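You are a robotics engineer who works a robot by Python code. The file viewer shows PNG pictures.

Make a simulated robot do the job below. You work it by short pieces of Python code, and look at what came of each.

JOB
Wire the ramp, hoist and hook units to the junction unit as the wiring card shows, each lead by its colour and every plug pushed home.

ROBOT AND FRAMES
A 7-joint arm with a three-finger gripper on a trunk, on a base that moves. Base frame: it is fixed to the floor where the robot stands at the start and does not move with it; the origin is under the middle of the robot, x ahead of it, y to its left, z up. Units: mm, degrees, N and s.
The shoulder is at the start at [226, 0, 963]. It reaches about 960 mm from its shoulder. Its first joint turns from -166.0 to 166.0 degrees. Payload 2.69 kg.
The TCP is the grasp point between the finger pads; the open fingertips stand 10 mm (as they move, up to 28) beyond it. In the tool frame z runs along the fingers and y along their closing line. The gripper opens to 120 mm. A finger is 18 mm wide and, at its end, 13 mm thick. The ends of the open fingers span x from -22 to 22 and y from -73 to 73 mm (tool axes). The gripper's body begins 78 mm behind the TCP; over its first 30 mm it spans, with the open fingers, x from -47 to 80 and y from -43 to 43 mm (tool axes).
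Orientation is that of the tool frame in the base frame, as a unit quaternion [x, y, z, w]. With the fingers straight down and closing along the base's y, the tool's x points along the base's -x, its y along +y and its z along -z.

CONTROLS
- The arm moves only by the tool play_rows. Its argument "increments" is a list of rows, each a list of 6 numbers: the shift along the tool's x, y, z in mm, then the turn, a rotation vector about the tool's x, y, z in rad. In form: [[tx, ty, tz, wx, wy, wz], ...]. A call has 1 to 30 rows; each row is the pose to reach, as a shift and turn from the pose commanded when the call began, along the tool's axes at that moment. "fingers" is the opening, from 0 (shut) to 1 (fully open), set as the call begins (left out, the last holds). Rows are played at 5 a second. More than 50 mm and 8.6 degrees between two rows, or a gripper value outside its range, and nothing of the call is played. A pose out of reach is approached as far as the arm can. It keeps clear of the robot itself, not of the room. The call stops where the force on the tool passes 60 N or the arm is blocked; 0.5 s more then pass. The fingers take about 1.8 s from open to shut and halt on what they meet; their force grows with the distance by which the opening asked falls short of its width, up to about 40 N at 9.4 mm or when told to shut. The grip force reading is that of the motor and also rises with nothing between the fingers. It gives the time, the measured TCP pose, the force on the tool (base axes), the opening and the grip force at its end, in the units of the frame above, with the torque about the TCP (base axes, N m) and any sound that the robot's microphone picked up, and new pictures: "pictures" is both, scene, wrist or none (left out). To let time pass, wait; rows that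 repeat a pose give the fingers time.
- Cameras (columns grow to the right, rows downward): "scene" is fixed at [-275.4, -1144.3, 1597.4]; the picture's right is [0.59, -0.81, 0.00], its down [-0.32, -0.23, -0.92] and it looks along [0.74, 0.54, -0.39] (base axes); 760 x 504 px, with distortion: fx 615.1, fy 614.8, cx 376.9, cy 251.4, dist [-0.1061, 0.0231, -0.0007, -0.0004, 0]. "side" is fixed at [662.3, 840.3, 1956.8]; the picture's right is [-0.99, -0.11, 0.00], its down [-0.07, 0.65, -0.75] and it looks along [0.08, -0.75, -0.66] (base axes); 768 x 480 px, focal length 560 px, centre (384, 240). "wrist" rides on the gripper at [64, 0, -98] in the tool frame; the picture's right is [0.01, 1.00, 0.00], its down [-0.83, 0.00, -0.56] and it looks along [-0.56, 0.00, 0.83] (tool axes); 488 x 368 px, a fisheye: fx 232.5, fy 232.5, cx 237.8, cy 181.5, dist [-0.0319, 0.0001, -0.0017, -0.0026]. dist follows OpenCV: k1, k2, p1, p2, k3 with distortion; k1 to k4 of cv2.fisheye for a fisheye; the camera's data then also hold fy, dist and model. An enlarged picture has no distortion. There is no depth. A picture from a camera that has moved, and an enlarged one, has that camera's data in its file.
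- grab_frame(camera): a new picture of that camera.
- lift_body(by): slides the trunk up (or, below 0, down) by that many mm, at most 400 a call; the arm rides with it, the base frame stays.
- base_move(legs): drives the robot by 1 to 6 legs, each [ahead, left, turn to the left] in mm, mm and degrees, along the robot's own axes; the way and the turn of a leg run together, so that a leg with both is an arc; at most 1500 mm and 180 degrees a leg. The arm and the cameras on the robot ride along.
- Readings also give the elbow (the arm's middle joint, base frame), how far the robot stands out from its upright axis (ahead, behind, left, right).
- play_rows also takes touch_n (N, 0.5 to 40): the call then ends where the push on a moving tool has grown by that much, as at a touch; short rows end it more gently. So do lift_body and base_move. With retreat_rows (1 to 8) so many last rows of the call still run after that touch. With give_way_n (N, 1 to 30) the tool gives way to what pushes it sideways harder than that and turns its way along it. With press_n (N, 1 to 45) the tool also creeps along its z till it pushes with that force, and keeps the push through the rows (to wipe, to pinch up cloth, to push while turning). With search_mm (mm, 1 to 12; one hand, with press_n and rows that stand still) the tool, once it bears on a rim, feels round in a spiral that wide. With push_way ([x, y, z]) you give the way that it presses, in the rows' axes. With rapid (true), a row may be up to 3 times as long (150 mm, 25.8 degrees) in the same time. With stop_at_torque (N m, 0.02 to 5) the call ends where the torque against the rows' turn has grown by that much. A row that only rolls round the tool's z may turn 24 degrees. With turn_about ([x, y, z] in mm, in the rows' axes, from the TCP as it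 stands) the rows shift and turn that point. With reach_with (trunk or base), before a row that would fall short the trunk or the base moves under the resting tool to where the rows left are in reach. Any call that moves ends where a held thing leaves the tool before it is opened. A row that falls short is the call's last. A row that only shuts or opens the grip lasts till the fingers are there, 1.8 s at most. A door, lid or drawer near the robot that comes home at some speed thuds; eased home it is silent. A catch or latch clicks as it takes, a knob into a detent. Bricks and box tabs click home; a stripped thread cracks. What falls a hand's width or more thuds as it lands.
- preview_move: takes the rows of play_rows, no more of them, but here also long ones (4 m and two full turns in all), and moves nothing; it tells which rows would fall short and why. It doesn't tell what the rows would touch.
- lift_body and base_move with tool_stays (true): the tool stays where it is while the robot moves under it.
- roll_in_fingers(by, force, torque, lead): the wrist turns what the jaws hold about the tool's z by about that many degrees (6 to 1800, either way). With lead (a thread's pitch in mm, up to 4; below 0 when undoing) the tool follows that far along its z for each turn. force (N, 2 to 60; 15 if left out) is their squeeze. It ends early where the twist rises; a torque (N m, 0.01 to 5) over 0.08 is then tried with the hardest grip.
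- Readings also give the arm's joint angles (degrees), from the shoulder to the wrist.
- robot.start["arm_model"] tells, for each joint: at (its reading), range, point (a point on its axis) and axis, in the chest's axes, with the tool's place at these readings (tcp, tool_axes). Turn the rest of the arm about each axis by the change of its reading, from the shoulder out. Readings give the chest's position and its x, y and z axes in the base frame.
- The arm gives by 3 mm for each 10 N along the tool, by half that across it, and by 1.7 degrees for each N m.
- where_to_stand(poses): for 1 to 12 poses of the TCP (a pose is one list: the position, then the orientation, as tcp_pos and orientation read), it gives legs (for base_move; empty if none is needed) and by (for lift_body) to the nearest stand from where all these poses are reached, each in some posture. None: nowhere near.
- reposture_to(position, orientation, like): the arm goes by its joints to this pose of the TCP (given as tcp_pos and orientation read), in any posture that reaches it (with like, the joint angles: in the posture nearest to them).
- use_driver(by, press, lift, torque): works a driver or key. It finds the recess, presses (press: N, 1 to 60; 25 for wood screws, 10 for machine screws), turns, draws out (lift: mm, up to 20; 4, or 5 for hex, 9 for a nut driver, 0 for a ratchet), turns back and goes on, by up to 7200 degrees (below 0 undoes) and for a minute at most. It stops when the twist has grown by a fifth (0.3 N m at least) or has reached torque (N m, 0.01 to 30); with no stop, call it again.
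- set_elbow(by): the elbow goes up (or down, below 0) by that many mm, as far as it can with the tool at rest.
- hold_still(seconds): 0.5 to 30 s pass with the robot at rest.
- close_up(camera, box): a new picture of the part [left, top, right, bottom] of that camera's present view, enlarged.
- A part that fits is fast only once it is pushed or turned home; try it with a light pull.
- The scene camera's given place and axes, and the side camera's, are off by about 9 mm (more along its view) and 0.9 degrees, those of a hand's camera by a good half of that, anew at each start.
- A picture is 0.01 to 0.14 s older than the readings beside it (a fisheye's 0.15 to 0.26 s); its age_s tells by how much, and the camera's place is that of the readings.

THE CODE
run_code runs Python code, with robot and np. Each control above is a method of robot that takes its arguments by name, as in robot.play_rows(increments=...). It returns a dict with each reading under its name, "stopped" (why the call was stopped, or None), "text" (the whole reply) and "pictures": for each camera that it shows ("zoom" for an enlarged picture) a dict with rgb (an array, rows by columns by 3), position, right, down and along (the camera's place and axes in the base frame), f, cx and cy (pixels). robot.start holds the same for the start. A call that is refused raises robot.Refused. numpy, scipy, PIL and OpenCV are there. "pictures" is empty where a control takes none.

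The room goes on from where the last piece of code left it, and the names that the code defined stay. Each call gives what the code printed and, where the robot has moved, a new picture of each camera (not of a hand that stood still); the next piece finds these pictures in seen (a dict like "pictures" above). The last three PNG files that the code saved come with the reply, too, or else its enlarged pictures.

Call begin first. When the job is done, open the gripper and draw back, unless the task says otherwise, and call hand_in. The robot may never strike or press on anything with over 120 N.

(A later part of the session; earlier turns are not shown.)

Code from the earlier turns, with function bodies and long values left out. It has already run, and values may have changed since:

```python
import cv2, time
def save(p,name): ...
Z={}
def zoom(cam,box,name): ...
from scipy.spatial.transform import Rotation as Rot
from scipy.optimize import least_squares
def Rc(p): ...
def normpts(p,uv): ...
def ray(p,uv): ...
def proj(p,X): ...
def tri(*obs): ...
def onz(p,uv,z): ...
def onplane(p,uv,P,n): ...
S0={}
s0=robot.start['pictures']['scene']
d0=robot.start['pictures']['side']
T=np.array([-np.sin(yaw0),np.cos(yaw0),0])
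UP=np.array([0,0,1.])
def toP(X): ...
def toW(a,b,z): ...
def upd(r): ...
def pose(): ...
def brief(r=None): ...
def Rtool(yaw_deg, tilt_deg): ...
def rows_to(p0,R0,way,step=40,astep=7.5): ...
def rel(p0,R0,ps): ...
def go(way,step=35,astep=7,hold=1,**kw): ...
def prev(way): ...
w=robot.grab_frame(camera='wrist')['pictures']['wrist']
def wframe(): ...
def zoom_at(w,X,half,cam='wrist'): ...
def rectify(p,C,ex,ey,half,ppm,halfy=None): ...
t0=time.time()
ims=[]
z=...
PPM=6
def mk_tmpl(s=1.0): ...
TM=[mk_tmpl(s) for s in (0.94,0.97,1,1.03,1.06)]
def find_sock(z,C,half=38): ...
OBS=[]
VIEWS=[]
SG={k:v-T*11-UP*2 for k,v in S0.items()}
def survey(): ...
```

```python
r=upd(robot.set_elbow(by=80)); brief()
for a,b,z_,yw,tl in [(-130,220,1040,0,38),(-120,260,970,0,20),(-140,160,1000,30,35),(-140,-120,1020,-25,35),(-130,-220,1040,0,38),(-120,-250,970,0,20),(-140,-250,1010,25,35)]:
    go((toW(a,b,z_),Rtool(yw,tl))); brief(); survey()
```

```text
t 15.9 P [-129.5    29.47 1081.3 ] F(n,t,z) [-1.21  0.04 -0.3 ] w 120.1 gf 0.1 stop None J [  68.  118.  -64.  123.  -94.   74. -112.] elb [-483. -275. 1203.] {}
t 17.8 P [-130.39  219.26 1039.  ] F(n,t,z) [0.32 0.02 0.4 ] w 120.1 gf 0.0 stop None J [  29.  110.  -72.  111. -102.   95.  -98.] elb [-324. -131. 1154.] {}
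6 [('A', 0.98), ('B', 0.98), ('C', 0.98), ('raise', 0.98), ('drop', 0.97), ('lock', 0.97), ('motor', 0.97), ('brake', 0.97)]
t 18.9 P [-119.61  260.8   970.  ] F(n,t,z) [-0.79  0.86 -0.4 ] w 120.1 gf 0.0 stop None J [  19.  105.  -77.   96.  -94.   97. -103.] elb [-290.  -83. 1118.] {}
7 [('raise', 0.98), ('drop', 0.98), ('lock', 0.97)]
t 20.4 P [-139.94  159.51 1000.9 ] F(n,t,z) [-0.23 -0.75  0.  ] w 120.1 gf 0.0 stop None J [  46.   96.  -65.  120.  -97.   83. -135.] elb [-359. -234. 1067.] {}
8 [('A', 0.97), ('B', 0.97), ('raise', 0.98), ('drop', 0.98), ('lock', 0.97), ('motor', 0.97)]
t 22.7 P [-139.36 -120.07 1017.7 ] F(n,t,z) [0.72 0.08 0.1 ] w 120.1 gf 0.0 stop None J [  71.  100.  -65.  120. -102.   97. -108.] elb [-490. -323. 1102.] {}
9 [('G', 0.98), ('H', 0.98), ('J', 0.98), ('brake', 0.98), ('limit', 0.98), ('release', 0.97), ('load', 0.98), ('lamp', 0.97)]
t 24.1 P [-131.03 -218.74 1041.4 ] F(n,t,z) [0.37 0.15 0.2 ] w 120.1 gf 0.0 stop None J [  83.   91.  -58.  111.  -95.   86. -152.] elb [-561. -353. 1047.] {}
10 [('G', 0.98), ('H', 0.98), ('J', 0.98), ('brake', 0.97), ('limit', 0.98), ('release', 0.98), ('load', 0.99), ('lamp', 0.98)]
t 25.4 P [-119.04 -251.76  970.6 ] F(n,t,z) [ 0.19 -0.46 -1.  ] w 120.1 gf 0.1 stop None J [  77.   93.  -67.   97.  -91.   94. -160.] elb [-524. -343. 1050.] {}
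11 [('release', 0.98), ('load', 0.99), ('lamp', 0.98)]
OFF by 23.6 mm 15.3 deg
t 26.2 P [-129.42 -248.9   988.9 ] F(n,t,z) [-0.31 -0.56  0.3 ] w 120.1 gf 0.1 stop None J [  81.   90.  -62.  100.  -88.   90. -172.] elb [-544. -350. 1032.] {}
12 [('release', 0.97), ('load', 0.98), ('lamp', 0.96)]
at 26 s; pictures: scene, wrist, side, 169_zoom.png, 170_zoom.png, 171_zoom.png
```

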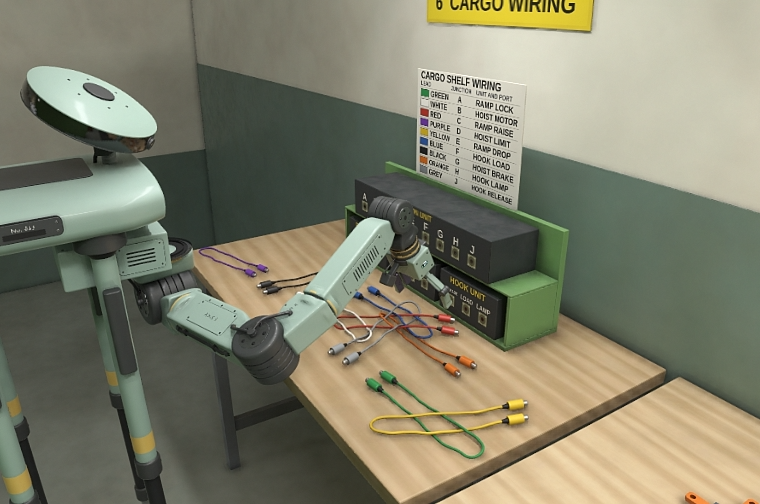

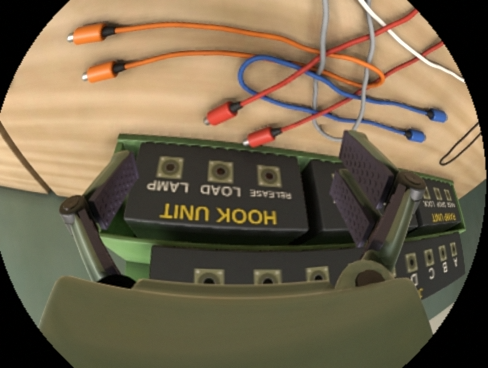

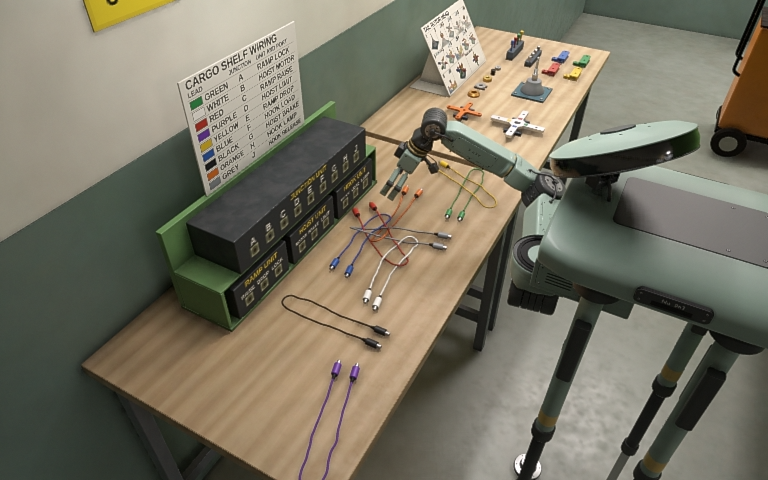

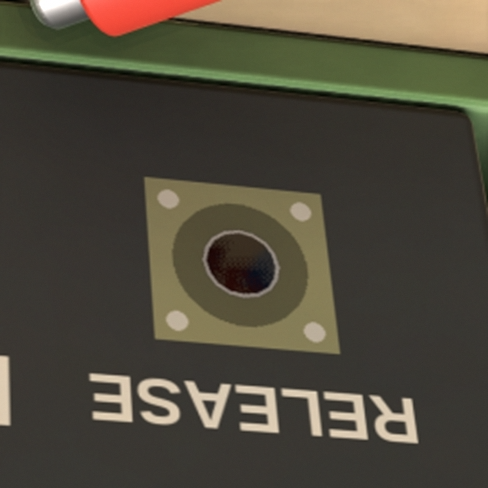

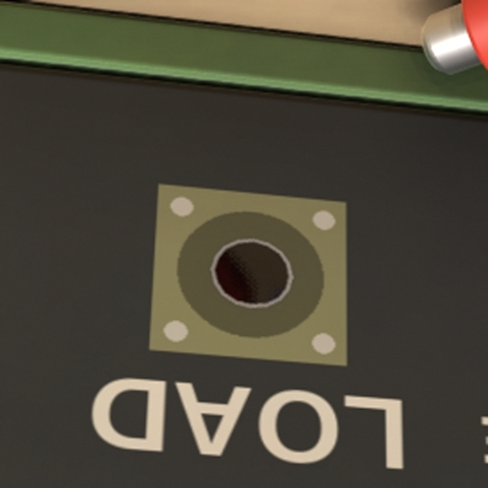

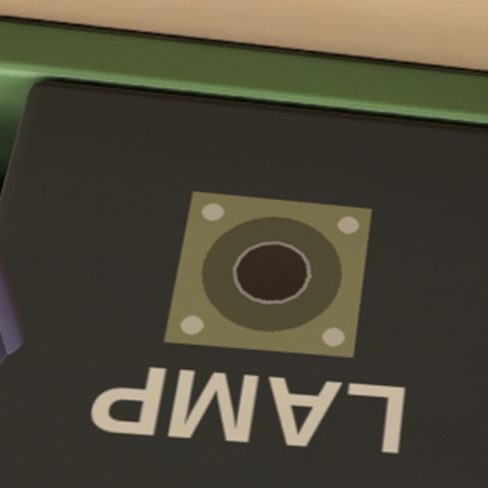

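```python
HE=[(R.T@(c-p),R.T@Cc) for p,R,c,Cc in VIEWS]
print(np.array([h[0] for h in HE]))
hp0=np.mean([h[0] for h in HE],0); hR0=Rot.from_matrix([h[1] for h in HE]).mean().as_matrix(); print(hp0,hR0)
print([np.round(np.degrees(Rot.from_matrix(hR0.T@h[1]).as_rotvec()),2) for h in HE])
keys=list(SG)
def ba(sp=0.4,sa=0.1):
    nv=len(VIEWS)
    def res(x,ret=False):
        hp=hp0+x[:3]; hR=hR0@Rot.from_rotvec(x[3:6]/100).as_matrix(); P=x[6:6+54].reshape(-1,3); dv=x[60:].reshape(-1,6)
        out=[]
        cams=[]
        for i,(p,R,_,_) in enumerate(VIEWS):
            R2=R@Rot.from_rotvec(np.radians(dv[i,3:])).as_matrix(); cams.append((p+dv[i,:3]+R2@hp,R2@hR))
        for vi,k,d in OBS:
            c,Cc=cams[vi]; q=Cc.T@(P[keys.index(k)]-c); q/=np.linalg.norm(q); out.append((q-d)/0.0005)
        if ret: return np.array(out)*0.0005
        return np.r_[np.ravel(out),dv[:,:3].ravel()/sp,dv[:,3:].ravel()/sa,x[:3]/5,x[3:6]/1.0]
    x0=np.r_[np.zeros(6),np.ravel([SG[k] for k in keys]),np.zeros(6*nv)]
    s=least_squares(res,x0); x=s.x
    cov=np.linalg.inv(s.jac.T@s.jac)
    print('he',x[:3],np.degrees(x[3:6]/100),'sd',np.sqrt(np.diag(cov))[:6],'rms mrad',1000*np.sqrt((res(x,True)**2).mean()))
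    print(x[60:].reshape(-1,6))
    return hp0+x[:3],hR0@Rot.from_rotvec(x[3:6]/100).as_matrix(),{k:x[6+3*i:9+3*i] for i,k in enumerate(keys)}
hp,hR,SK=ba()
for k in keys: print(k,toP(SK[k]),sum(o[1]==k for o in OBS))
```

```text
[[  65.09   -1.06  -97.73]
 [  66.15    0.38  -98.84]
 [  64.78   -1.47  -98.32]
 [  62.58   -0.52  -99.9 ]
 [  63.54   -1.12  -99.07]
 [  65.52    0.46  -99.67]
 [  62.62   -0.21  -99.77]
 [  64.91    0.11  -98.88]
 [  63.93    0.8   -99.52]
 [  65.3    -0.15 -100.33]
 [  64.17   -0.43 -100.18]
 [  65.63   -0.39  -98.32]
 [  64.87   -1.35 -100.32]]
[ 64.54  -0.38 -99.3 ] [[ 0.   -0.83 -0.56]
 [ 1.    0.    0.  ]
 [-0.   -0.56  0.83]]
[array([ 0.07, -0.16, -0.02]), array([ 0.01,  0.09, -0.  ]), array([-0.21,  0.07,  0.14]), array([-0.  , -0.14, -0.09]), array([ 0.05, -0.01, -0.06]), array([-0.05,  0.03, -0.03]), array([0.07, 0.03, 0.01]), array([-0.03,  0.04, -0.09]), array([ 0.02, -0.02, -0.03]), array([ 0.01, -0.01,  0.04]), array([0.21, 0.08, 0.08]), array([-0.03, -0.04,  0.05]), array([-0.11,  0.04,  0.  ])]
he [-0.54  1.53 -5.47] [-0.25 -0.33  0.3 ] sd [0.71 0.49 0.93 0.17 0.13 0.09] rms mrad 0.1705522005567754
[[-0.14 -0.95 -0.58  0.1   0.1   0.09]
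 [-0.45  0.13 -0.71  0.01  0.14 -0.05]
 [ 0.24 -0.26 -0.23 -0.05  0.01  0.06]
 [ 0.78 -0.36  1.3   0.11 -0.25 -0.06]
 [ 0.47 -0.62  0.07  0.04 -0.08  0.01]
 [-0.15  1.1   0.06 -0.12 -0.01 -0.06]
 [-0.03  0.12  0.44  0.07 -0.02  0.03]
 [ 0.09  0.43 -0.33 -0.02  0.05 -0.09]
 [-0.35 -0.15 -0.04 -0.06  0.02  0.07]
 [-0.36  0.26  1.48 -0.03 -0.14  0.03]
 [ 0.58  0.41 -0.3  -0.07 -0.04 -0.15]
 [ 0.04  1.08  0.46 -0.09 -0.04 -0.16]
 [-0.71 -1.17 -1.62  0.1   0.24  0.29]]
A [   3.06  226.06 1036.22] 3
B [   2.73  166.18 1036.21] 4
C [   2.37  106.33 1036.22] 5
D [   2.01   46.36 1036.13] 4
E [   1.76  -13.57 1036.03] 4
F [   1.32  -73.27 1036.09] 3
G [   0.85 -132.93 1035.86] 3
H [   0.77 -192.57 1035.87] 3
J [   0.7  -252.54 1035.86] 2
raise [  3.64 276.18 908.39] 3
drop [  3.03 216.24 908.45] 5
lock [  2.93 156.38 908.23] 7
motor [  2.19  46.56 908.19] 8
brake [  2.1  -13.53 907.96] 9
limit [  1.6  -73.42 908.05] 7
release [   0.75 -182.76  908.32] 6
load [   0.63 -242.72  908.31] 4
lamp [   0.49 -302.59  908.27] 4
at 26 s; pictures: none, as the robot has not moved
```

```python
def ba2(sp=0.3,sa=0.05):
    nv=len(VIEWS)
    def res(x,ret=False):
        P=x[6:6+54].reshape(-1,3); dv=x[60:].reshape(-1,6); dR=Rot.from_rotvec(x[3:6]/100).as_matrix()
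        out=[];cams=[]
        for i,(_,_,c,Cc) in enumerate(VIEWS):
            C2=Cc@Rot.from_rotvec(np.radians(dv[i,3:])).as_matrix(); cams.append((c+dv[i,:3]+C2@x[:3],C2@dR))
        for vi,k,d in OBS:
            c,Cc=cams[vi]; q=Cc.T@(P[keys.index(k)]-c); q/=np.linalg.norm(q); out.append((q-d)/0.0003)
        if ret: return np.array(out)*0.0003
        return np.r_[np.ravel(out),dv[:,:3].ravel()/sp,dv[:,3:].ravel()/sa,x[:3]/5,x[3:6]/1.0]
    x0=np.r_[np.zeros(6),np.ravel([SG[k] for k in keys]),np.zeros(6*nv)]
    s=least_squares(res,x0); x=s.x
    cov=np.linalg.inv(s.jac.T@s.jac)
    print('he',x[:3],'tool',hR0@x[:3],np.degrees(hR0@x[3:6]/100),'sd',np.sqrt(np.diag(cov))[:6],'rms mrad',1000*np.sqrt((res(x,True)**2).mean()))
    print(x[60:].reshape(-1,6))
    return x[:3],Rot.from_rotvec(x[3:6]/100).as_matrix(),{k:x[6+3*i:9+3*i] for i,k in enumerate(keys)}
cdp,cdR,SK2=ba2()
for k in keys: print(k,toP(SK2[k]))
for i in range(4):
    r=upd(robot.hold_still(seconds=0.5)); w=wframe(); print(r['tcp_pos'],r['orientation'],w['position'],r['joint angles'],r['chest position'])
```

```text
he [ 2.01  2.66 -5.36] tool [ 0.77  2.   -5.94] [ 0.12 -0.42  0.46] sd [0.34 0.73 0.42 0.09 0.09 0.06] rms mrad 0.15469223744667057
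[[ 0.04  0.03  0.52 -0.05  0.04  0.02]
 [ 0.09 -0.77  0.08 -0.03 -0.09 -0.04]
 [ 0.36  0.35 -0.37  0.03  0.06 -0.01]
 [ 0.12  0.28  0.02 -0.06  0.08 -0.06]
 [ 0.36  0.05  0.03 -0.01 -0.01  0.04]
 [ 0.01  0.33  0.51 -0.03  0.04  0.01]
 [-0.64  0.39 -0.29  0.09 -0.09 -0.03]
 [ 0.08  0.05 -0.15  0.01  0.01 -0.02]
 [-0.04 -0.62 -0.35  0.05 -0.02  0.05]
 [-0.46 -0.35  1.24 -0.11 -0.07  0.08]
 [ 0.54 -0.04 -0.12 -0.05  0.05 -0.12]
 [-0.06  0.93  1.19 -0.1   0.11 -0.06]
 [-0.4  -0.63 -2.31  0.25 -0.11  0.15]]
A [   2.25  226.55 1036.61]
B [   1.91  166.67 1036.59]
C [   1.44  106.83 1036.59]
D [   1.08   46.84 1036.51]
E [   0.79  -13.13 1036.44]
F [   0.67  -73.12 1036.44]
G [   0.13 -132.72 1036.41]
H [  -0.44 -192.52 1036.46]
J [  -0.85 -252.51 1036.5 ]
raise [  3.17 276.75 908.57]
drop [  2.47 216.7  908.71]
lock [  2.2  156.81 908.61]
motor [  1.41  46.96 908.59]
brake [  1.24 -13.1  908.41]
limit [  0.77 -73.   908.45]
release [  -0.22 -182.61  908.64]
load [  -0.54 -242.7   908.66]
lamp [  -0.95 -302.6   908.71]
[774.6, -526.7, 988.5] [0.09, 0.968, -0.014, 0.235] [ 672.4 -509.7 1048.1] [81.1, 89.8, -62.1, 100.0, -88.1, 90.4, -172.3] [311.6, -67.9, 1015.1]
[774.6, -526.7, 988.6] [0.09, 0.968, -0.014, 0.235] [ 672.4 -509.7 1048.2] [81.1, 89.8, -62.1, 100.0, -88.1, 90.4, -172.3] [311.5, -67.9, 1015.1]
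[774.6, -526.7, 988.6] [0.09, 0.968, -0.014, 0.235] [ 672.4 -509.7 1048.2] [81.1, 89.8, -62.1, 100.0, -88.1, 90.4, -172.3] [311.5, -67.9, 1015.1]
[774.6, -526.7, 988.6] [0.09, 0.968, -0.014, 0.235] [ 672.4 -509.7 1048.2] [81.1, 89.8, -62.1, 100.0, -88.1, 90.4, -172.3] [311.5, -67.9, 1015.1]
at 28 s; pictures: scene, wrist, side
```

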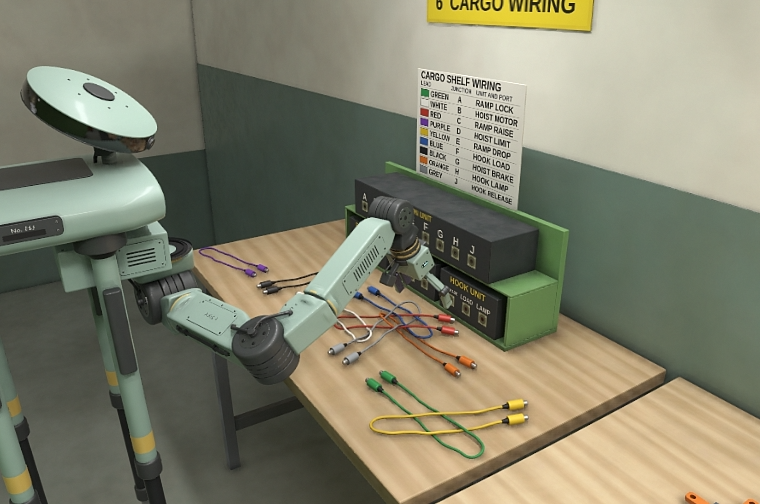

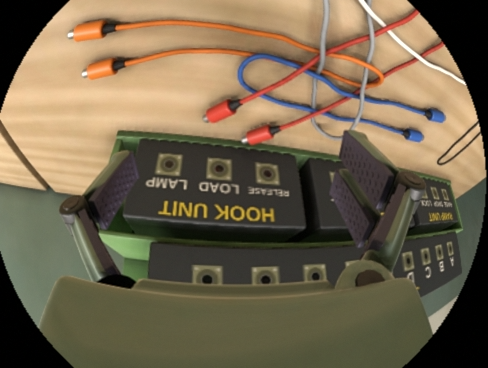

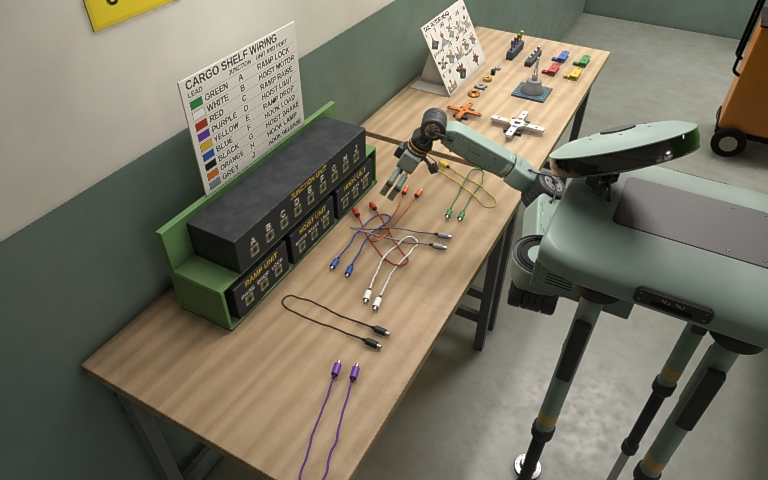

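```python
SG=dict(SK2); OBS=[]; VIEWS=[]
def settle(s=0.6): return upd(robot.hold_still(seconds=s))
for a,b,z_,yw,tl in [(-120,-240,1060,-10,40),(-100,-200,960,0,15),(-140,-120,1020,-40,30),(-110,-20,1080,0,20),(-140,-20,1010,35,35),(-150,30,1060,0,55),(-110,30,950,0,10),(-140,120,1000,-45,30),(-130,220,1060,0,35),(-110,240,960,0,20),(-140,140,1000,45,30)]:
    go((toW(a,b,z_),Rtool(yw,tl))); settle(0.8); brief(); survey()
HE=[(R.T@(c-p),R.T@Cc) for p,R,c,Cc in VIEWS]
print(np.array([h[0] for h in HE]))
hp0=np.mean([h[0] for h in HE],0); hR0=Rot.from_matrix([h[1] for h in HE]).mean().as_matrix(); print(hp0,hR0)
hp,hR,SK=ba()
cdp,cdR,SK2=ba2()
for k in keys: print(k,toP(SK[k]),toP(SK2[k]),sum(o[1]==k for o in OBS))
save(np.zeros((8,8,3),np.uint8),'a.png')
```

```text
t 30.4 P [-120.74 -240.56 1061.2 ] F(n,t,z) [-0.37 -0.15  1.2 ] w 120.1 gf 0.0 stop None J [  83.   95.  -59.  109.  -99.   86. -144.] elb [-560. -349. 1066.] {}
0 [('H', 0.98), ('J', 0.97), ('limit', 0.97), ('release', 0.97), ('load', 0.98), ('lamp', 0.96)]
t 32.4 P [ -98.83 -200.81  960.5 ] F(n,t,z) [ 0.29 -0.96 -0.1 ] w 120.1 gf 0.1 stop None J [  70.   95.  -70.   95.  -90.   96. -154.] elb [-475. -323. 1065.] {}
1 [('release', 0.97), ('load', 0.98), ('lamp', 0.96)]
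t 35.1 P [-141.05 -118.6  1019.3 ] F(n,t,z) [0.5 0.1 0.1] w 120.1 gf 0.1 stop None J [ 67. 106. -68. 114. -97. 102. -93.] elb [-467. -302. 1134.] {}
2 [('G', 0.99), ('H', 0.98), ('J', 0.98), ('brake', 0.97), ('limit', 0.94), ('release', 0.97), ('load', 0.97), ('lamp', 0.97)]
t 37.7 P [-110.55  -19.93 1080.7 ] F(n,t,z) [-0.26  0.11  0.  ] w 120.1 gf 0.1 stop None J [  55.  106.  -61.   99.  -84.  102. -132.] elb [-411. -260. 1141.] {}
3 [('D', 0.98), ('E', 0.97), ('F', 0.97), ('G', 0.96), ('drop', 0.95), ('motor', 0.97), ('brake', 0.98), ('limit', 0.98), ('release', 0.97), ('load', 0.95)]
t 40.3 P [-139.02  -21.71 1009.9 ] F(n,t,z) [ 0.28  0.11 -0.9 ] w 120.1 gf 0.0 stop None J [  68.   86.  -58.  118.  -88.   86. -165.] elb [-465. -321. 1014.] {}
4 [('A', 0.98), ('B', 0.98), ('C', 0.99), ('D', 0.97), ('E', 0.97), ('lock', 0.97), ('motor', 0.98), ('brake', 0.97), ('limit', 0.97)]
t 42.7 P [-150.88   29.64 1059.1 ] F(n,t,z) [ 0.69  0.17 -0.7 ] w 120.1 gf 0.0 stop None J [  62.   95.  -60.  136. -118.   91. -109.] elb [-437. -299. 1077.] {}
5 [('C', 0.98), ('D', 0.98), ('E', 0.98), ('F', 0.98), ('H', 0.97), ('drop', 0.98), ('lock', 0.98), ('motor', 0.98), ('brake', 0.98), ('limit', 0.98), ('release', 0.97)]
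t 45.4 P [-109.72   30.81  950.4 ] F(n,t,z) [-0.88  0.29  0.7 ] w 120.1 gf 0.0 stop None J [  48.   98.  -73.  102.  -87.  100. -125.] elb [-366. -241. 1083.] {}
6 [('motor', 0.97), ('brake', 0.98), ('limit', 0.98)]
t 48.4 P [-141.64  121.38 1000.6 ] F(n,t,z) [-0.41  0.48 -0.6 ] w 120.1 gf 0.0 stop None J [ 32. 115. -82. 107. -90. 105. -62.] elb [-336. -140. 1185.] {}
7 [('C', 0.95), ('D', 0.98), ('E', 0.98), ('motor', 0.98), ('brake', 0.98), ('limit', 0.98)]
t 51.3 P [-129.1   217.95 1059.7 ] F(n,t,z) [ 1.1 -0.3  0.8] w 120.1 gf 0.0 stop None J [  29.  112.  -71.  107.  -98.   95. -100.] elb [-328. -128. 1175.] {}
8 [('A', 0.98), ('B', 0.98), ('C', 0.98), ('raise', 0.98), ('drop', 0.98), ('lock', 0.98), ('motor', 0.97), ('brake', 0.97)]
t 53.2 P [-109.9  239.6  960. ] F(n,t,z) [ 0.3 -0.2 -1. ] w 120.1 gf 0.1 stop None J [  22.  104.  -80.   98.  -94.   94. -104.] elb [-296. -101. 1121.] {}
9 [('raise', 0.98), ('drop', 0.98), ('lock', 0.98)]
t 55.8 P [-139.87  142.01  999.2 ] F(n,t,z) [-0.32  0.52  0.3 ] w 120.1 gf 0.0 stop None J [  48.   94.  -65.  114.  -88.   84. -156.] elb [-368. -244. 1069.] {}
10 [('A', 0.98), ('B', 0.98), ('raise', 0.98), ('drop', 0.98), ('lock', 0.98)]
[[  63.04    0.02 -100.26]
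 [  64.85    0.18  -97.26]
 [  63.92   -0.42  -99.67]
 [  64.33   -1.    -98.47]
 [  64.61    0.65  -99.35]
 [  64.08    0.45 -100.2 ]
 [  65.42    0.62  -99.4 ]
 [  63.51   -2.53  -98.35]
 [  64.04   -0.43  -99.38]
 [  63.71    1.57  -99.28]
 [  63.72    0.72  -98.92]]
[ 64.11  -0.01 -99.14] [[ 0.   -0.83 -0.56]
 [ 1.    0.    0.  ]
 [ 0.   -0.56  0.83]]
he [-0.55  2.14 -4.84] [-0.34 -0.17  0.18] sd [0.48 0.45 0.66 0.14 0.14 0.1 ] rms mrad 0.0904963768885374
[[ 0.09 -0.04  0.6  -0.02 -0.07 -0.04]
 [-0.12  0.32 -0.2  -0.04  0.04  0.02]
 [ 0.04 -0.12  0.02 -0.02  0.02  0.04]
 [-0.02 -0.34 -0.21 -0.    0.04 -0.12]
 [-0.13  0.1   0.02  0.   -0.05 -0.02]
 [-0.1   0.24  0.04 -0.01 -0.02  0.09]
 [ 0.12  0.22  0.32  0.02 -0.04 -0.05]
 [-0.14 -0.2  -0.36  0.02  0.04  0.02]
 [-0.15 -0.09 -0.18  0.06  0.05  0.05]
 [ 0.19  0.49 -0.26 -0.04  0.03 -0.07]
 [ 0.24 -0.59  0.2   0.03 -0.04  0.09]]
he [ 2.08  2.06 -4.76] tool [ 0.94  2.08 -5.1 ] [ 0.04 -0.33  0.3 ] sd [0.3  0.48 0.32 0.08 0.09 0.07] rms mrad 0.09473503142898325
[[-0.32 -0.29 -0.35  0.06 -0.06  0.02]
 [ 0.02  0.55  0.57 -0.04  0.03 -0.03]
 [-0.27 -0.68 -0.16 -0.03 -0.04 -0.04]
 [-0.1   0.23  0.13  0.04 -0.    0.04]
 [ 0.11  0.55 -0.   -0.01  0.03  0.01]
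 [ 0.04 -0.17  0.15 -0.06  0.03  0.04]
 [ 0.5  -0.27 -0.07 -0.03  0.01 -0.03]
 [ 0.39  0.58 -0.09  0.03  0.05 -0.02]
 [ 0.    0.26 -0.06 -0.    0.05  0.04]
 [-0.38 -0.42 -0.52  0.06 -0.06 -0.  ]
 [ 0.   -0.35  0.41 -0.03 -0.05 -0.02]]
A [   3.44  228.16 1035.89] [   1.52  227.66 1035.51] 3
B [   3.43  168.18 1035.9 ] [   1.47  167.78 1035.48] 3
C [   3.32  108.41 1036.01] [   1.27  108.07 1035.57] 4
D [   3.35   48.37 1036.01] [   1.23   48.08 1035.55] 4
E [   3.27  -11.66 1036.02] [   1.15  -11.87 1035.53] 4
F [   3.11  -71.73 1036.05] [   1.02  -71.84 1035.53] 2
G [   2.76 -131.71 1036.19] [   0.49 -131.64 1035.73] 2
H [   2.45 -191.45 1036.17] [   0.55 -191.51 1035.6 ] 3
J [   2.28 -251.42 1036.23] [   0.35 -251.41 1035.64] 2
raise [  3.83 278.01 907.8 ] [  1.84 277.53 907.68] 3
drop [  3.64 217.97 907.86] [  1.64 217.62 907.67] 5
lock [  3.37 158.04 907.92] [  1.39 157.76 907.69] 5
motor [  3.38  48.22 907.89] [  1.29  48.07 907.61] 6
brake [  3.26 -11.83 907.91] [  1.19 -11.94 907.59] 7
limit [  3.17 -71.84 907.9 ] [  1.06 -71.9  907.56] 7
release [   2.73 -181.74  908.15] [   0.8  -181.78  907.57] 5
load [   2.39 -241.68  908.35] [   0.47 -241.64  907.7 ] 4
lamp [   2.34 -301.61  908.26] [   0.25 -301.49  907.62] 3
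at 56 s; pictures: scene, wrist, side, a.png
```

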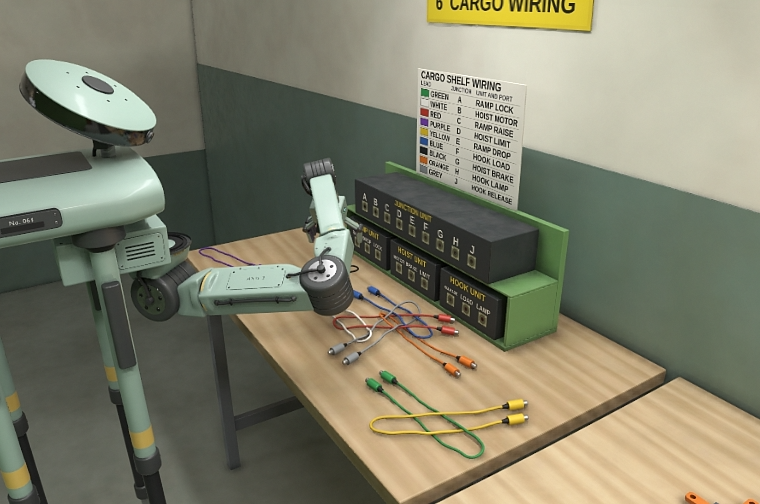

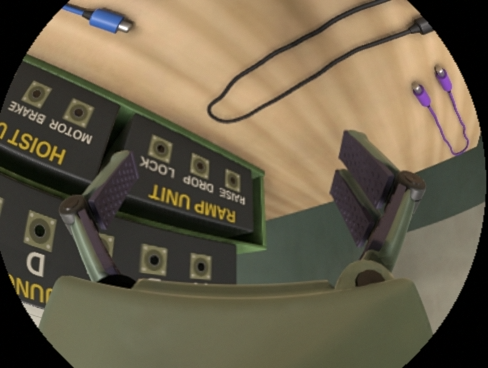

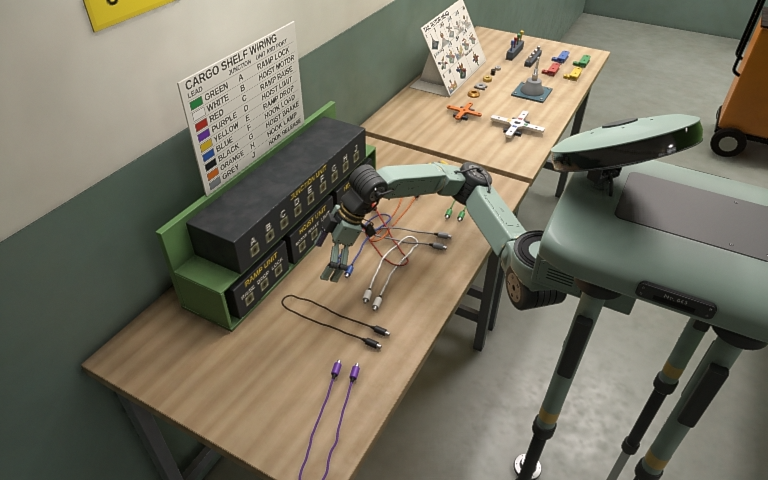

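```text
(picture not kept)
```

```python
hpn=np.array([64.1,0,-99.1]); hRn=hR0.copy()
def fuse(p,R,c,Cc):
    R2=Cc@hRn.T; Rm=Rot.from_matrix([R,R2]).mean().as_matrix()
    return 0.5*(p+c-Rm@hpn),Rm
V0=list(VIEWS); VIEWS=[fuse(*v)+v[2:] for v in V0]
hp,hR,SK=ba(0.3,0.06); print(hp,hR)
bnom={k:240-60*i for i,k in enumerate('ABCDEFGHJ')}
bnom.update(dict(zip(['raise','drop','lock','motor','brake','limit','release','load','lamp'],[290,230,170,60,0,-60,-170,-230,-290])))
Pm=np.array([SK[k] for k in keys]); bb=np.array([bnom[k] for k in keys])
A=np.c_[np.ones(18),bb]; co=np.linalg.lstsq(A,Pm[:,:2],rcond=None)[0]; print(co,np.linalg.norm(co[1]))
T=np.r_[co[1]/np.linalg.norm(co[1]),0]; N=np.array([T[1],-T[0],0]); O=np.r_[co[0],0]; yaw0=np.arctan2(N[1],N[0]); print(np.degrees(yaw0),O)
ZU=Pm[:9,2].mean(); ZL=Pm[9:,2].mean(); print(ZU,ZL)
SOCK={k:toW(0,bnom[k],ZU if len(k)==1 else ZL) for k in keys}
print(np.array([toP(SK[k])-toP(SOCK[k]) for k in keys]).T)
def fix(z,pr=None):
    # corrected copy of a wrist picture; 'tp','tR' = fused tool pose
    p,R=pr or pose(); p,R=fuse(p,R,np.array(z['position'],float),Rc(z)); q=dict(z); C=R@hR
    q.update(position=p+R@hp,right=C[:,0],down=C[:,1],along=C[:,2],tp=p,tR=R); return q
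def intool(z):
    q=dict(z); q.update(position=hp,right=hR[:,0],down=hR[:,1],along=hR[:,2]); return q
def grip(wmm,n=1):
    return upd(robot.play_rows(increments=[[0,0,0,0,0,0]]*n,fingers=float(np.clip(wmm/120,0,1))))
go((toW(-250,100,1020),Rtool(0,0))); grip(20); settle(); brief()
zoom('wrist',[150,70,330,290],'a')
print(proj(d0,pose()[0]),proj(s0,pose()[0]))
u,v=proj(d0,pose()[0]); zoom('side',[int(u-80),int(v-110),int(u+80),int(v+30)],'b')
u,v=proj(s0,pose()[0]); zoom('scene',[int(u-70),int(v-110),int(u+70),int(v+30)],'c')
```

```text
he [ 0.2   2.13 -4.98] [-0.33 -0.21  0.2 ] sd [0.38 0.37 0.51 0.1  0.11 0.07] rms mrad 0.09437724082833465
[[-0.12 -0.13  0.09  0.01  0.    0.  ]
 [ 0.04  0.33  0.12 -0.01 -0.01 -0.01]
 [-0.18 -0.39 -0.06  0.03 -0.01  0.01]
 [-0.07  0.04 -0.08 -0.01  0.03 -0.03]
 [-0.04  0.34  0.08 -0.02 -0.02 -0.02]
 [-0.01  0.01  0.15 -0.02 -0.03  0.04]
 [ 0.27 -0.03  0.21  0.01 -0.02 -0.03]
 [ 0.17  0.17 -0.24 -0.01  0.03 -0.02]
 [-0.07  0.1  -0.15 -0.01  0.02  0.02]
 [-0.16  0.05 -0.41  0.    0.04 -0.01]
 [ 0.15 -0.5   0.29  0.04 -0.03  0.04]]
[  64.31    2.12 -104.12] [[-0.   -0.83 -0.56]
 [ 1.    0.   -0.  ]
 [ 0.   -0.56  0.83]]
[[ 986.04 -357.71]
 [   0.38    0.92]] 0.998898350711
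-22.578928949793625 [ 986.04 -357.71    0.  ]
1035.8419638720586 907.8343208468395
[[-0.21 -0.08 -0.08  0.06  0.14  0.14 -0.18 -0.1  -0.16  0.05  0.03 -0.12  0.12  0.16  0.2   0.17 -0.06 -0.07]
 [-0.22 -0.16  0.06  0.03  0.04  0.03  0.17  0.35  0.44 -0.33 -0.35 -0.28 -0.06 -0.1  -0.09  0.01  0.15  0.31]
 [-0.15 -0.15 -0.04 -0.04 -0.04 -0.01  0.18  0.09  0.16 -0.15 -0.14 -0.05 -0.09 -0.07 -0.07  0.05  0.28  0.24]]
t 60.1 P [-248.48   99.21 1020.4 ] F(n,t,z) [-0.28  0.42  0.5 ] w 19.6 gf 0.1 stop None J [  49.  108.  -66.  113.  -63.  104. -108.] elb [-386. -219. 1157.] {}
[375.45 253.37] [313.91 239.71]
at 60 s; pictures: scene, wrist, side, a.png, b.png, c.png
```

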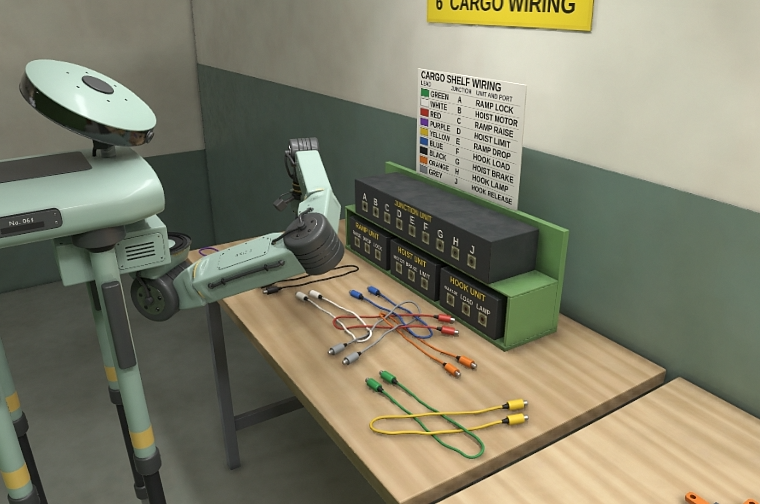

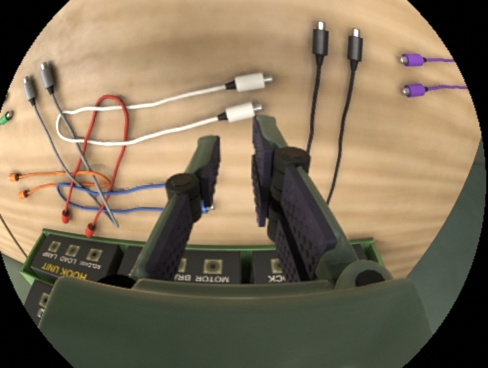

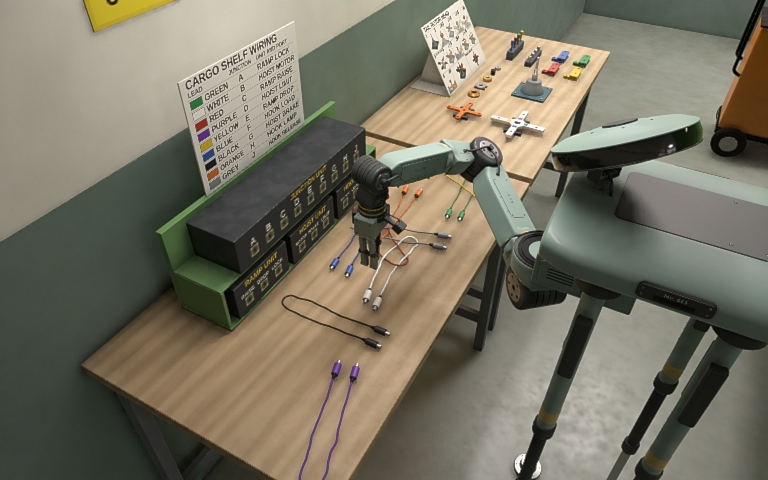

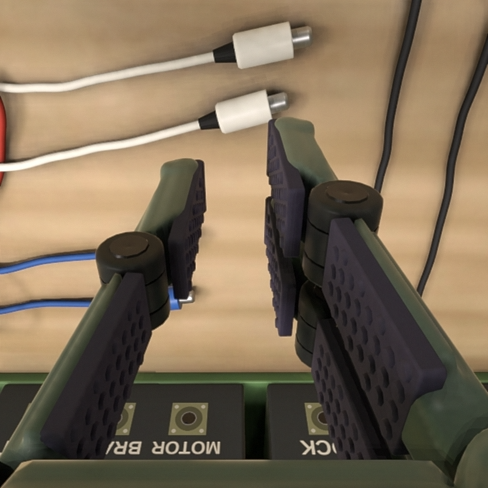

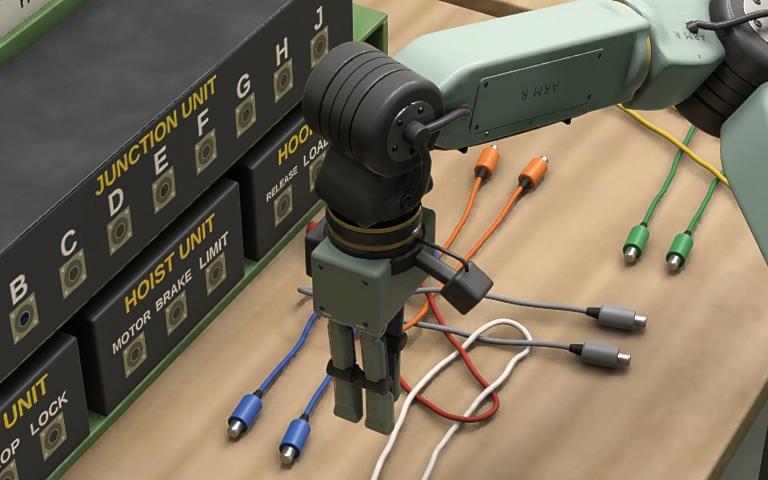

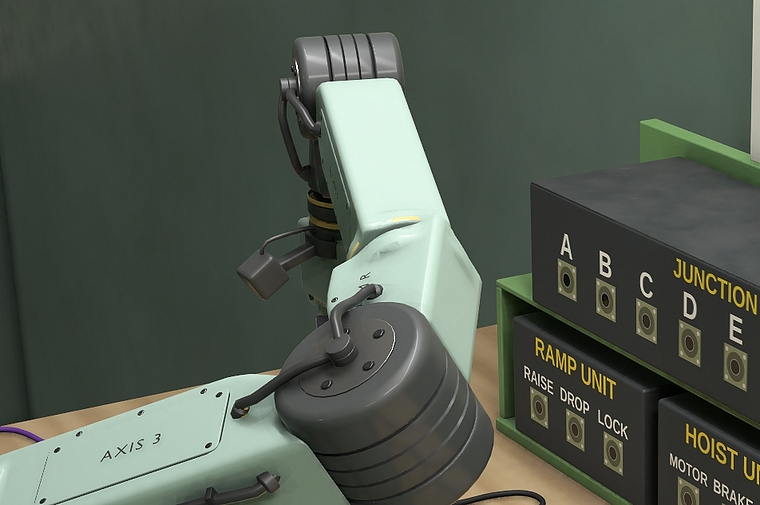

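```python
zt=intool(Z['a'])
print(onplane(zt,(270,120),np.array([22,0,0.]),np.array([1,0,0.])),onplane(zt,(203,161),np.array([9,0,0.]),np.array([1,0,0.])),onplane(zt,(290,255),np.array([22,0,0.]),np.array([1,0,0.])))
wf=fix(wframe())
for uv in [(250,82),(241,112),(321,42),(355,48),(415,60),(415,90)]: print(toP(onz(wf,uv,868)))
grip(70)
go((toW(-250,110,960),Rtool(0,-15))); settle(0.8); brief()
wf=fix(wframe()); C=toW(-245,105,868)
z1=fix(zoom_at(wf,C,70)); save(z1,'a.png')
go((toW(-300,60,960),Rtool(-10,10))); settle(0.8); brief()
wf=fix(wframe())
z2=fix(zoom_at(wf,C,70)); save(z2,'b.png')
```

```text
[22.   11.38 26.55] [ 9.   -9.23 26.41] [ 22.    10.64 -43.75]
[-270.77  114.44  868.  ]
[-235.25  104.74  868.  ]
[-323.66  192.04  868.  ]
[-324.34  235.5   868.  ]
[-333.24  335.36  868.  ]
[-290.44  343.68  868.  ]
t 63.0 P [-250.74  109.85  960.1 ] F(n,t,z) [-0.19  0.46  0.9 ] w 69.7 gf 0.0 stop None J [  44.  106.  -77.  107.  -57.  103. -111.] elb [-360. -202. 1133.] {}
t 65.1 P [-299.74   61.    959.3 ] F(n,t,z) [-0.42 -0.28 -0.4 ] w 69.7 gf 0.1 stop None J [ 64. 109. -66. 135. -70.  91. -94.] elb [-455. -274. 1160.] {}
at 65 s; pictures: scene, wrist, side, a.png, b.png
```

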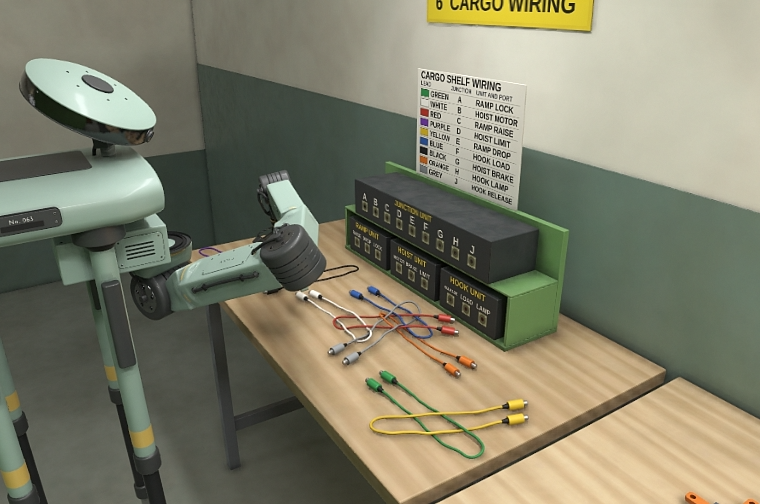

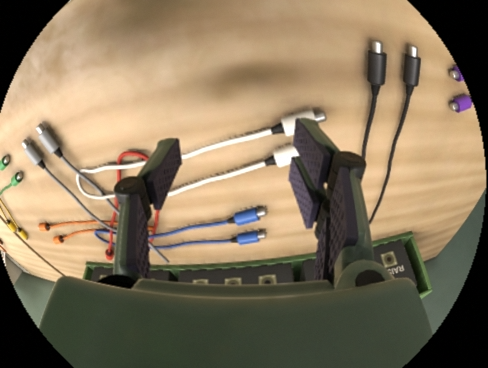

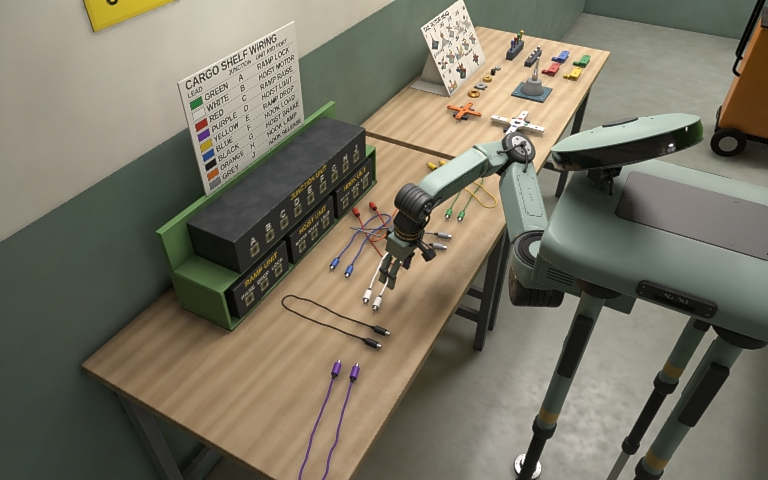

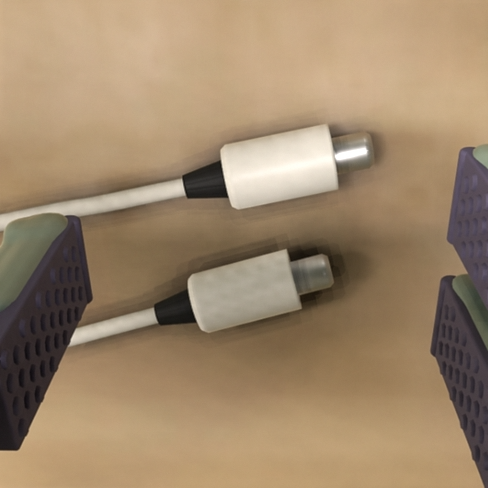

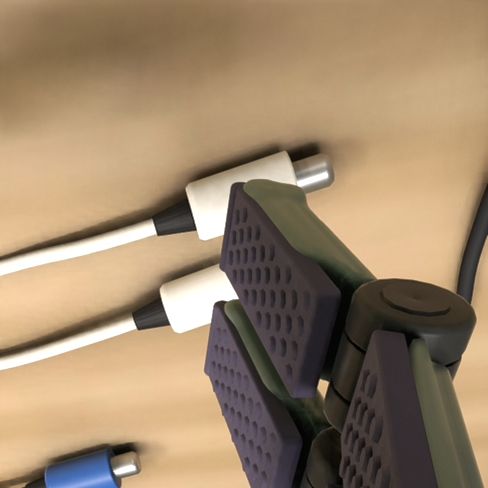

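```python
for u,v in [((184,187),(156,227)),((156,316),(135,322)),((372,147),(331,168))]:
    X,e=tri((z1,u),(z2,v)); print(toP(X),e)
zc=toP(tri((z1,(184,187)),(z2,(156,227)))[0])[2]
A_=onz(z1,(184,187),zc); B_=onz(z1,(374,147),zc); ax=(B_-A_)/np.linalg.norm(B_-A_); print(np.linalg.norm(B_-A_))
im=rectify(z1,0.5*(A_+B_),ax,np.cross(ax,UP),40,10,25)
for i in range(0,81,5): cv2.line(im,(i*10,0),(i*10,12 if i%10 else 25),(0,0,255),1)
for i in range(0,51,5): cv2.line(im,(0,i*10),(12 if i%10 else 25,i*10),(0,0,255),1)
save(im,'a.png'); print(toP(z1['position']),toP(0.5*(A_+B_)))
```

```text
[-266.27   87.79  871.49] [0.36 0.36]
[-228.67   77.9   870.09] [0.39 0.39]
[-276.79  139.14  871.21] [0.14 0.14]
53.41834362205554
[-286.57  112.66 1077.51] [-271.5   113.62  871.49]
at 65 s; pictures: a.png
```

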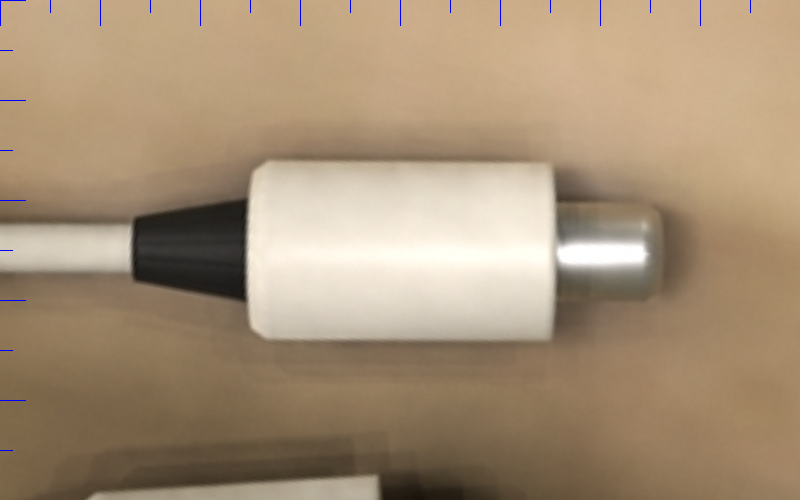

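```python
ZT=862.0
grip(120)
go((toW(-400,300,1150),Rtool(0,-10))); settle(0.8); brief()
FC={}
for cam,base in [('scene',s0),('side',d0)]:
    ob=[]
    for k in keys:
        z=zoom_at(base,S0[k],28,cam); X,mx=find_sock(z,SOCK[k],42)
        if mx>0.7:
            d=X-base['position']; ob.append((SOCK[k],Rc(base).T@d/np.linalg.norm(d)))
    def res(x):
        C=Rc(base)@Rot.from_rotvec(x[3:]/100).as_matrix(); c=base['position']+x[:3]
        o=[((C.T@(P-c))/np.linalg.norm(P-c)-d)/0.0002 for P,d in ob]
        return np.r_[np.ravel(o),x[:3]/9,x[3:]/1.5]
    s=least_squares(res,np.zeros(6)); print(cam,len(ob),s.x,np.sqrt((s.fun[:-6]**2).mean()))
    C=Rc(base)@Rot.from_rotvec(s.x[3:]/100).as_matrix()
    FC[cam]=dict(position=base['position']+s.x[:3],right=C[:,0],down=C[:,1],along=C[:,2])
def fx(p,cam): q=dict(p); q.update(FC[cam]); return q
print(toP(tri((fx(Z['sb'],'scene'),(183,102)),(fx(Z['sc'],'side'),(296,305)))[0]))
def grid(im,b0,a0,ppm,step=100,lab=True):
    # picture: columns = -b, rows = -a ; (b0,a0) at top-left
    im=im.copy(); H,W=im.shape[:2]
    for b in range(int(np.floor(b0/step))*step,int(b0-W/ppm),-step):
        x=int((b0-b)*ppm)
        for a in range(int(np.floor(a0/step))*step,int(a0-H/ppm),-step):
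            y=int((a0-a)*ppm); cv2.drawMarker(im,(x,y),(0,255,255),cv2.MARKER_CROSS,7,1)
        cv2.putText(im,str(b),(x-12,12),0,0.4,(0,255,255),1)
    for a in range(int(np.floor(a0/step))*step,int(a0-H/ppm),-step):
        cv2.putText(im,str(a),(2,int((a0-a)*ppm)+4),0,0.4,(0,255,255),1)
    return im
def topview(p,a,b,ha,hb,ppm,z=None,step=100):
    return grid(rectify(p,toW(a,b,z or ZT+6),-T,-N,hb,ppm,ha),b+hb,a+ha,ppm,step)
def frame(cam): return fx(robot.grab_frame(camera=cam)['pictures'][cam],cam)
def fzoom(cam,pts,pad=4):
    base=fx(s0 if cam=='scene' else d0,cam); uv=proj(base,np.array(pts)); H,W=base['rgb'].shape[:2]
    box=[int(max(0,uv[:,0].min()-pad)),int(max(0,uv[:,1].min()-pad)),int(min(W,uv[:,0].max()+pad)),int(min(H,uv[:,1].max()+pad))]
    return fx(robot.close_up(camera=cam,box=box)['pictures']['zoom'],cam)
def tmap(cam,a0=-470,a1=30,b0=-640,b1=620,nb=3,ppm=1.1):
    out=[]; w=(b1-b0)/nb
    for i in range(nb):
        hi=b1-i*w; lo=hi-w
        z=fzoom(cam,[toW(a,b,ZT) for a in(a0,a1) for b in(lo,hi)])
        out.append(rectify(z,toW((a0+a1)/2,(lo+hi)/2,ZT+5),-T,-N,w/2,ppm,(a1-a0)/2))
    return grid(np.hstack(out),b1,a1,ppm)
save(tmap('scene'),'a.png'); save(tmap('side'),'b.png')
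```

```text
t 69.8 P [-400.91  300.4  1149.  ] F(n,t,z) [-0.18 -0.62 -0.2 ] w 119.4 gf 0.0 stop None J [ 13. 120. -59.  96. -43. 110. -76.] elb [-332.  -26. 1225.] {}
scene 4 [ -4.04 -11.91   0.73   0.68   0.45   0.92] 0.2346627291931786
side 15 [-3.79  0.22 -6.03  0.46  0.35 -0.33] 0.0850930157575319
[   1.25  239.39 1035.13]
at 70 s; pictures: scene, wrist, side, a.png, b.png
```

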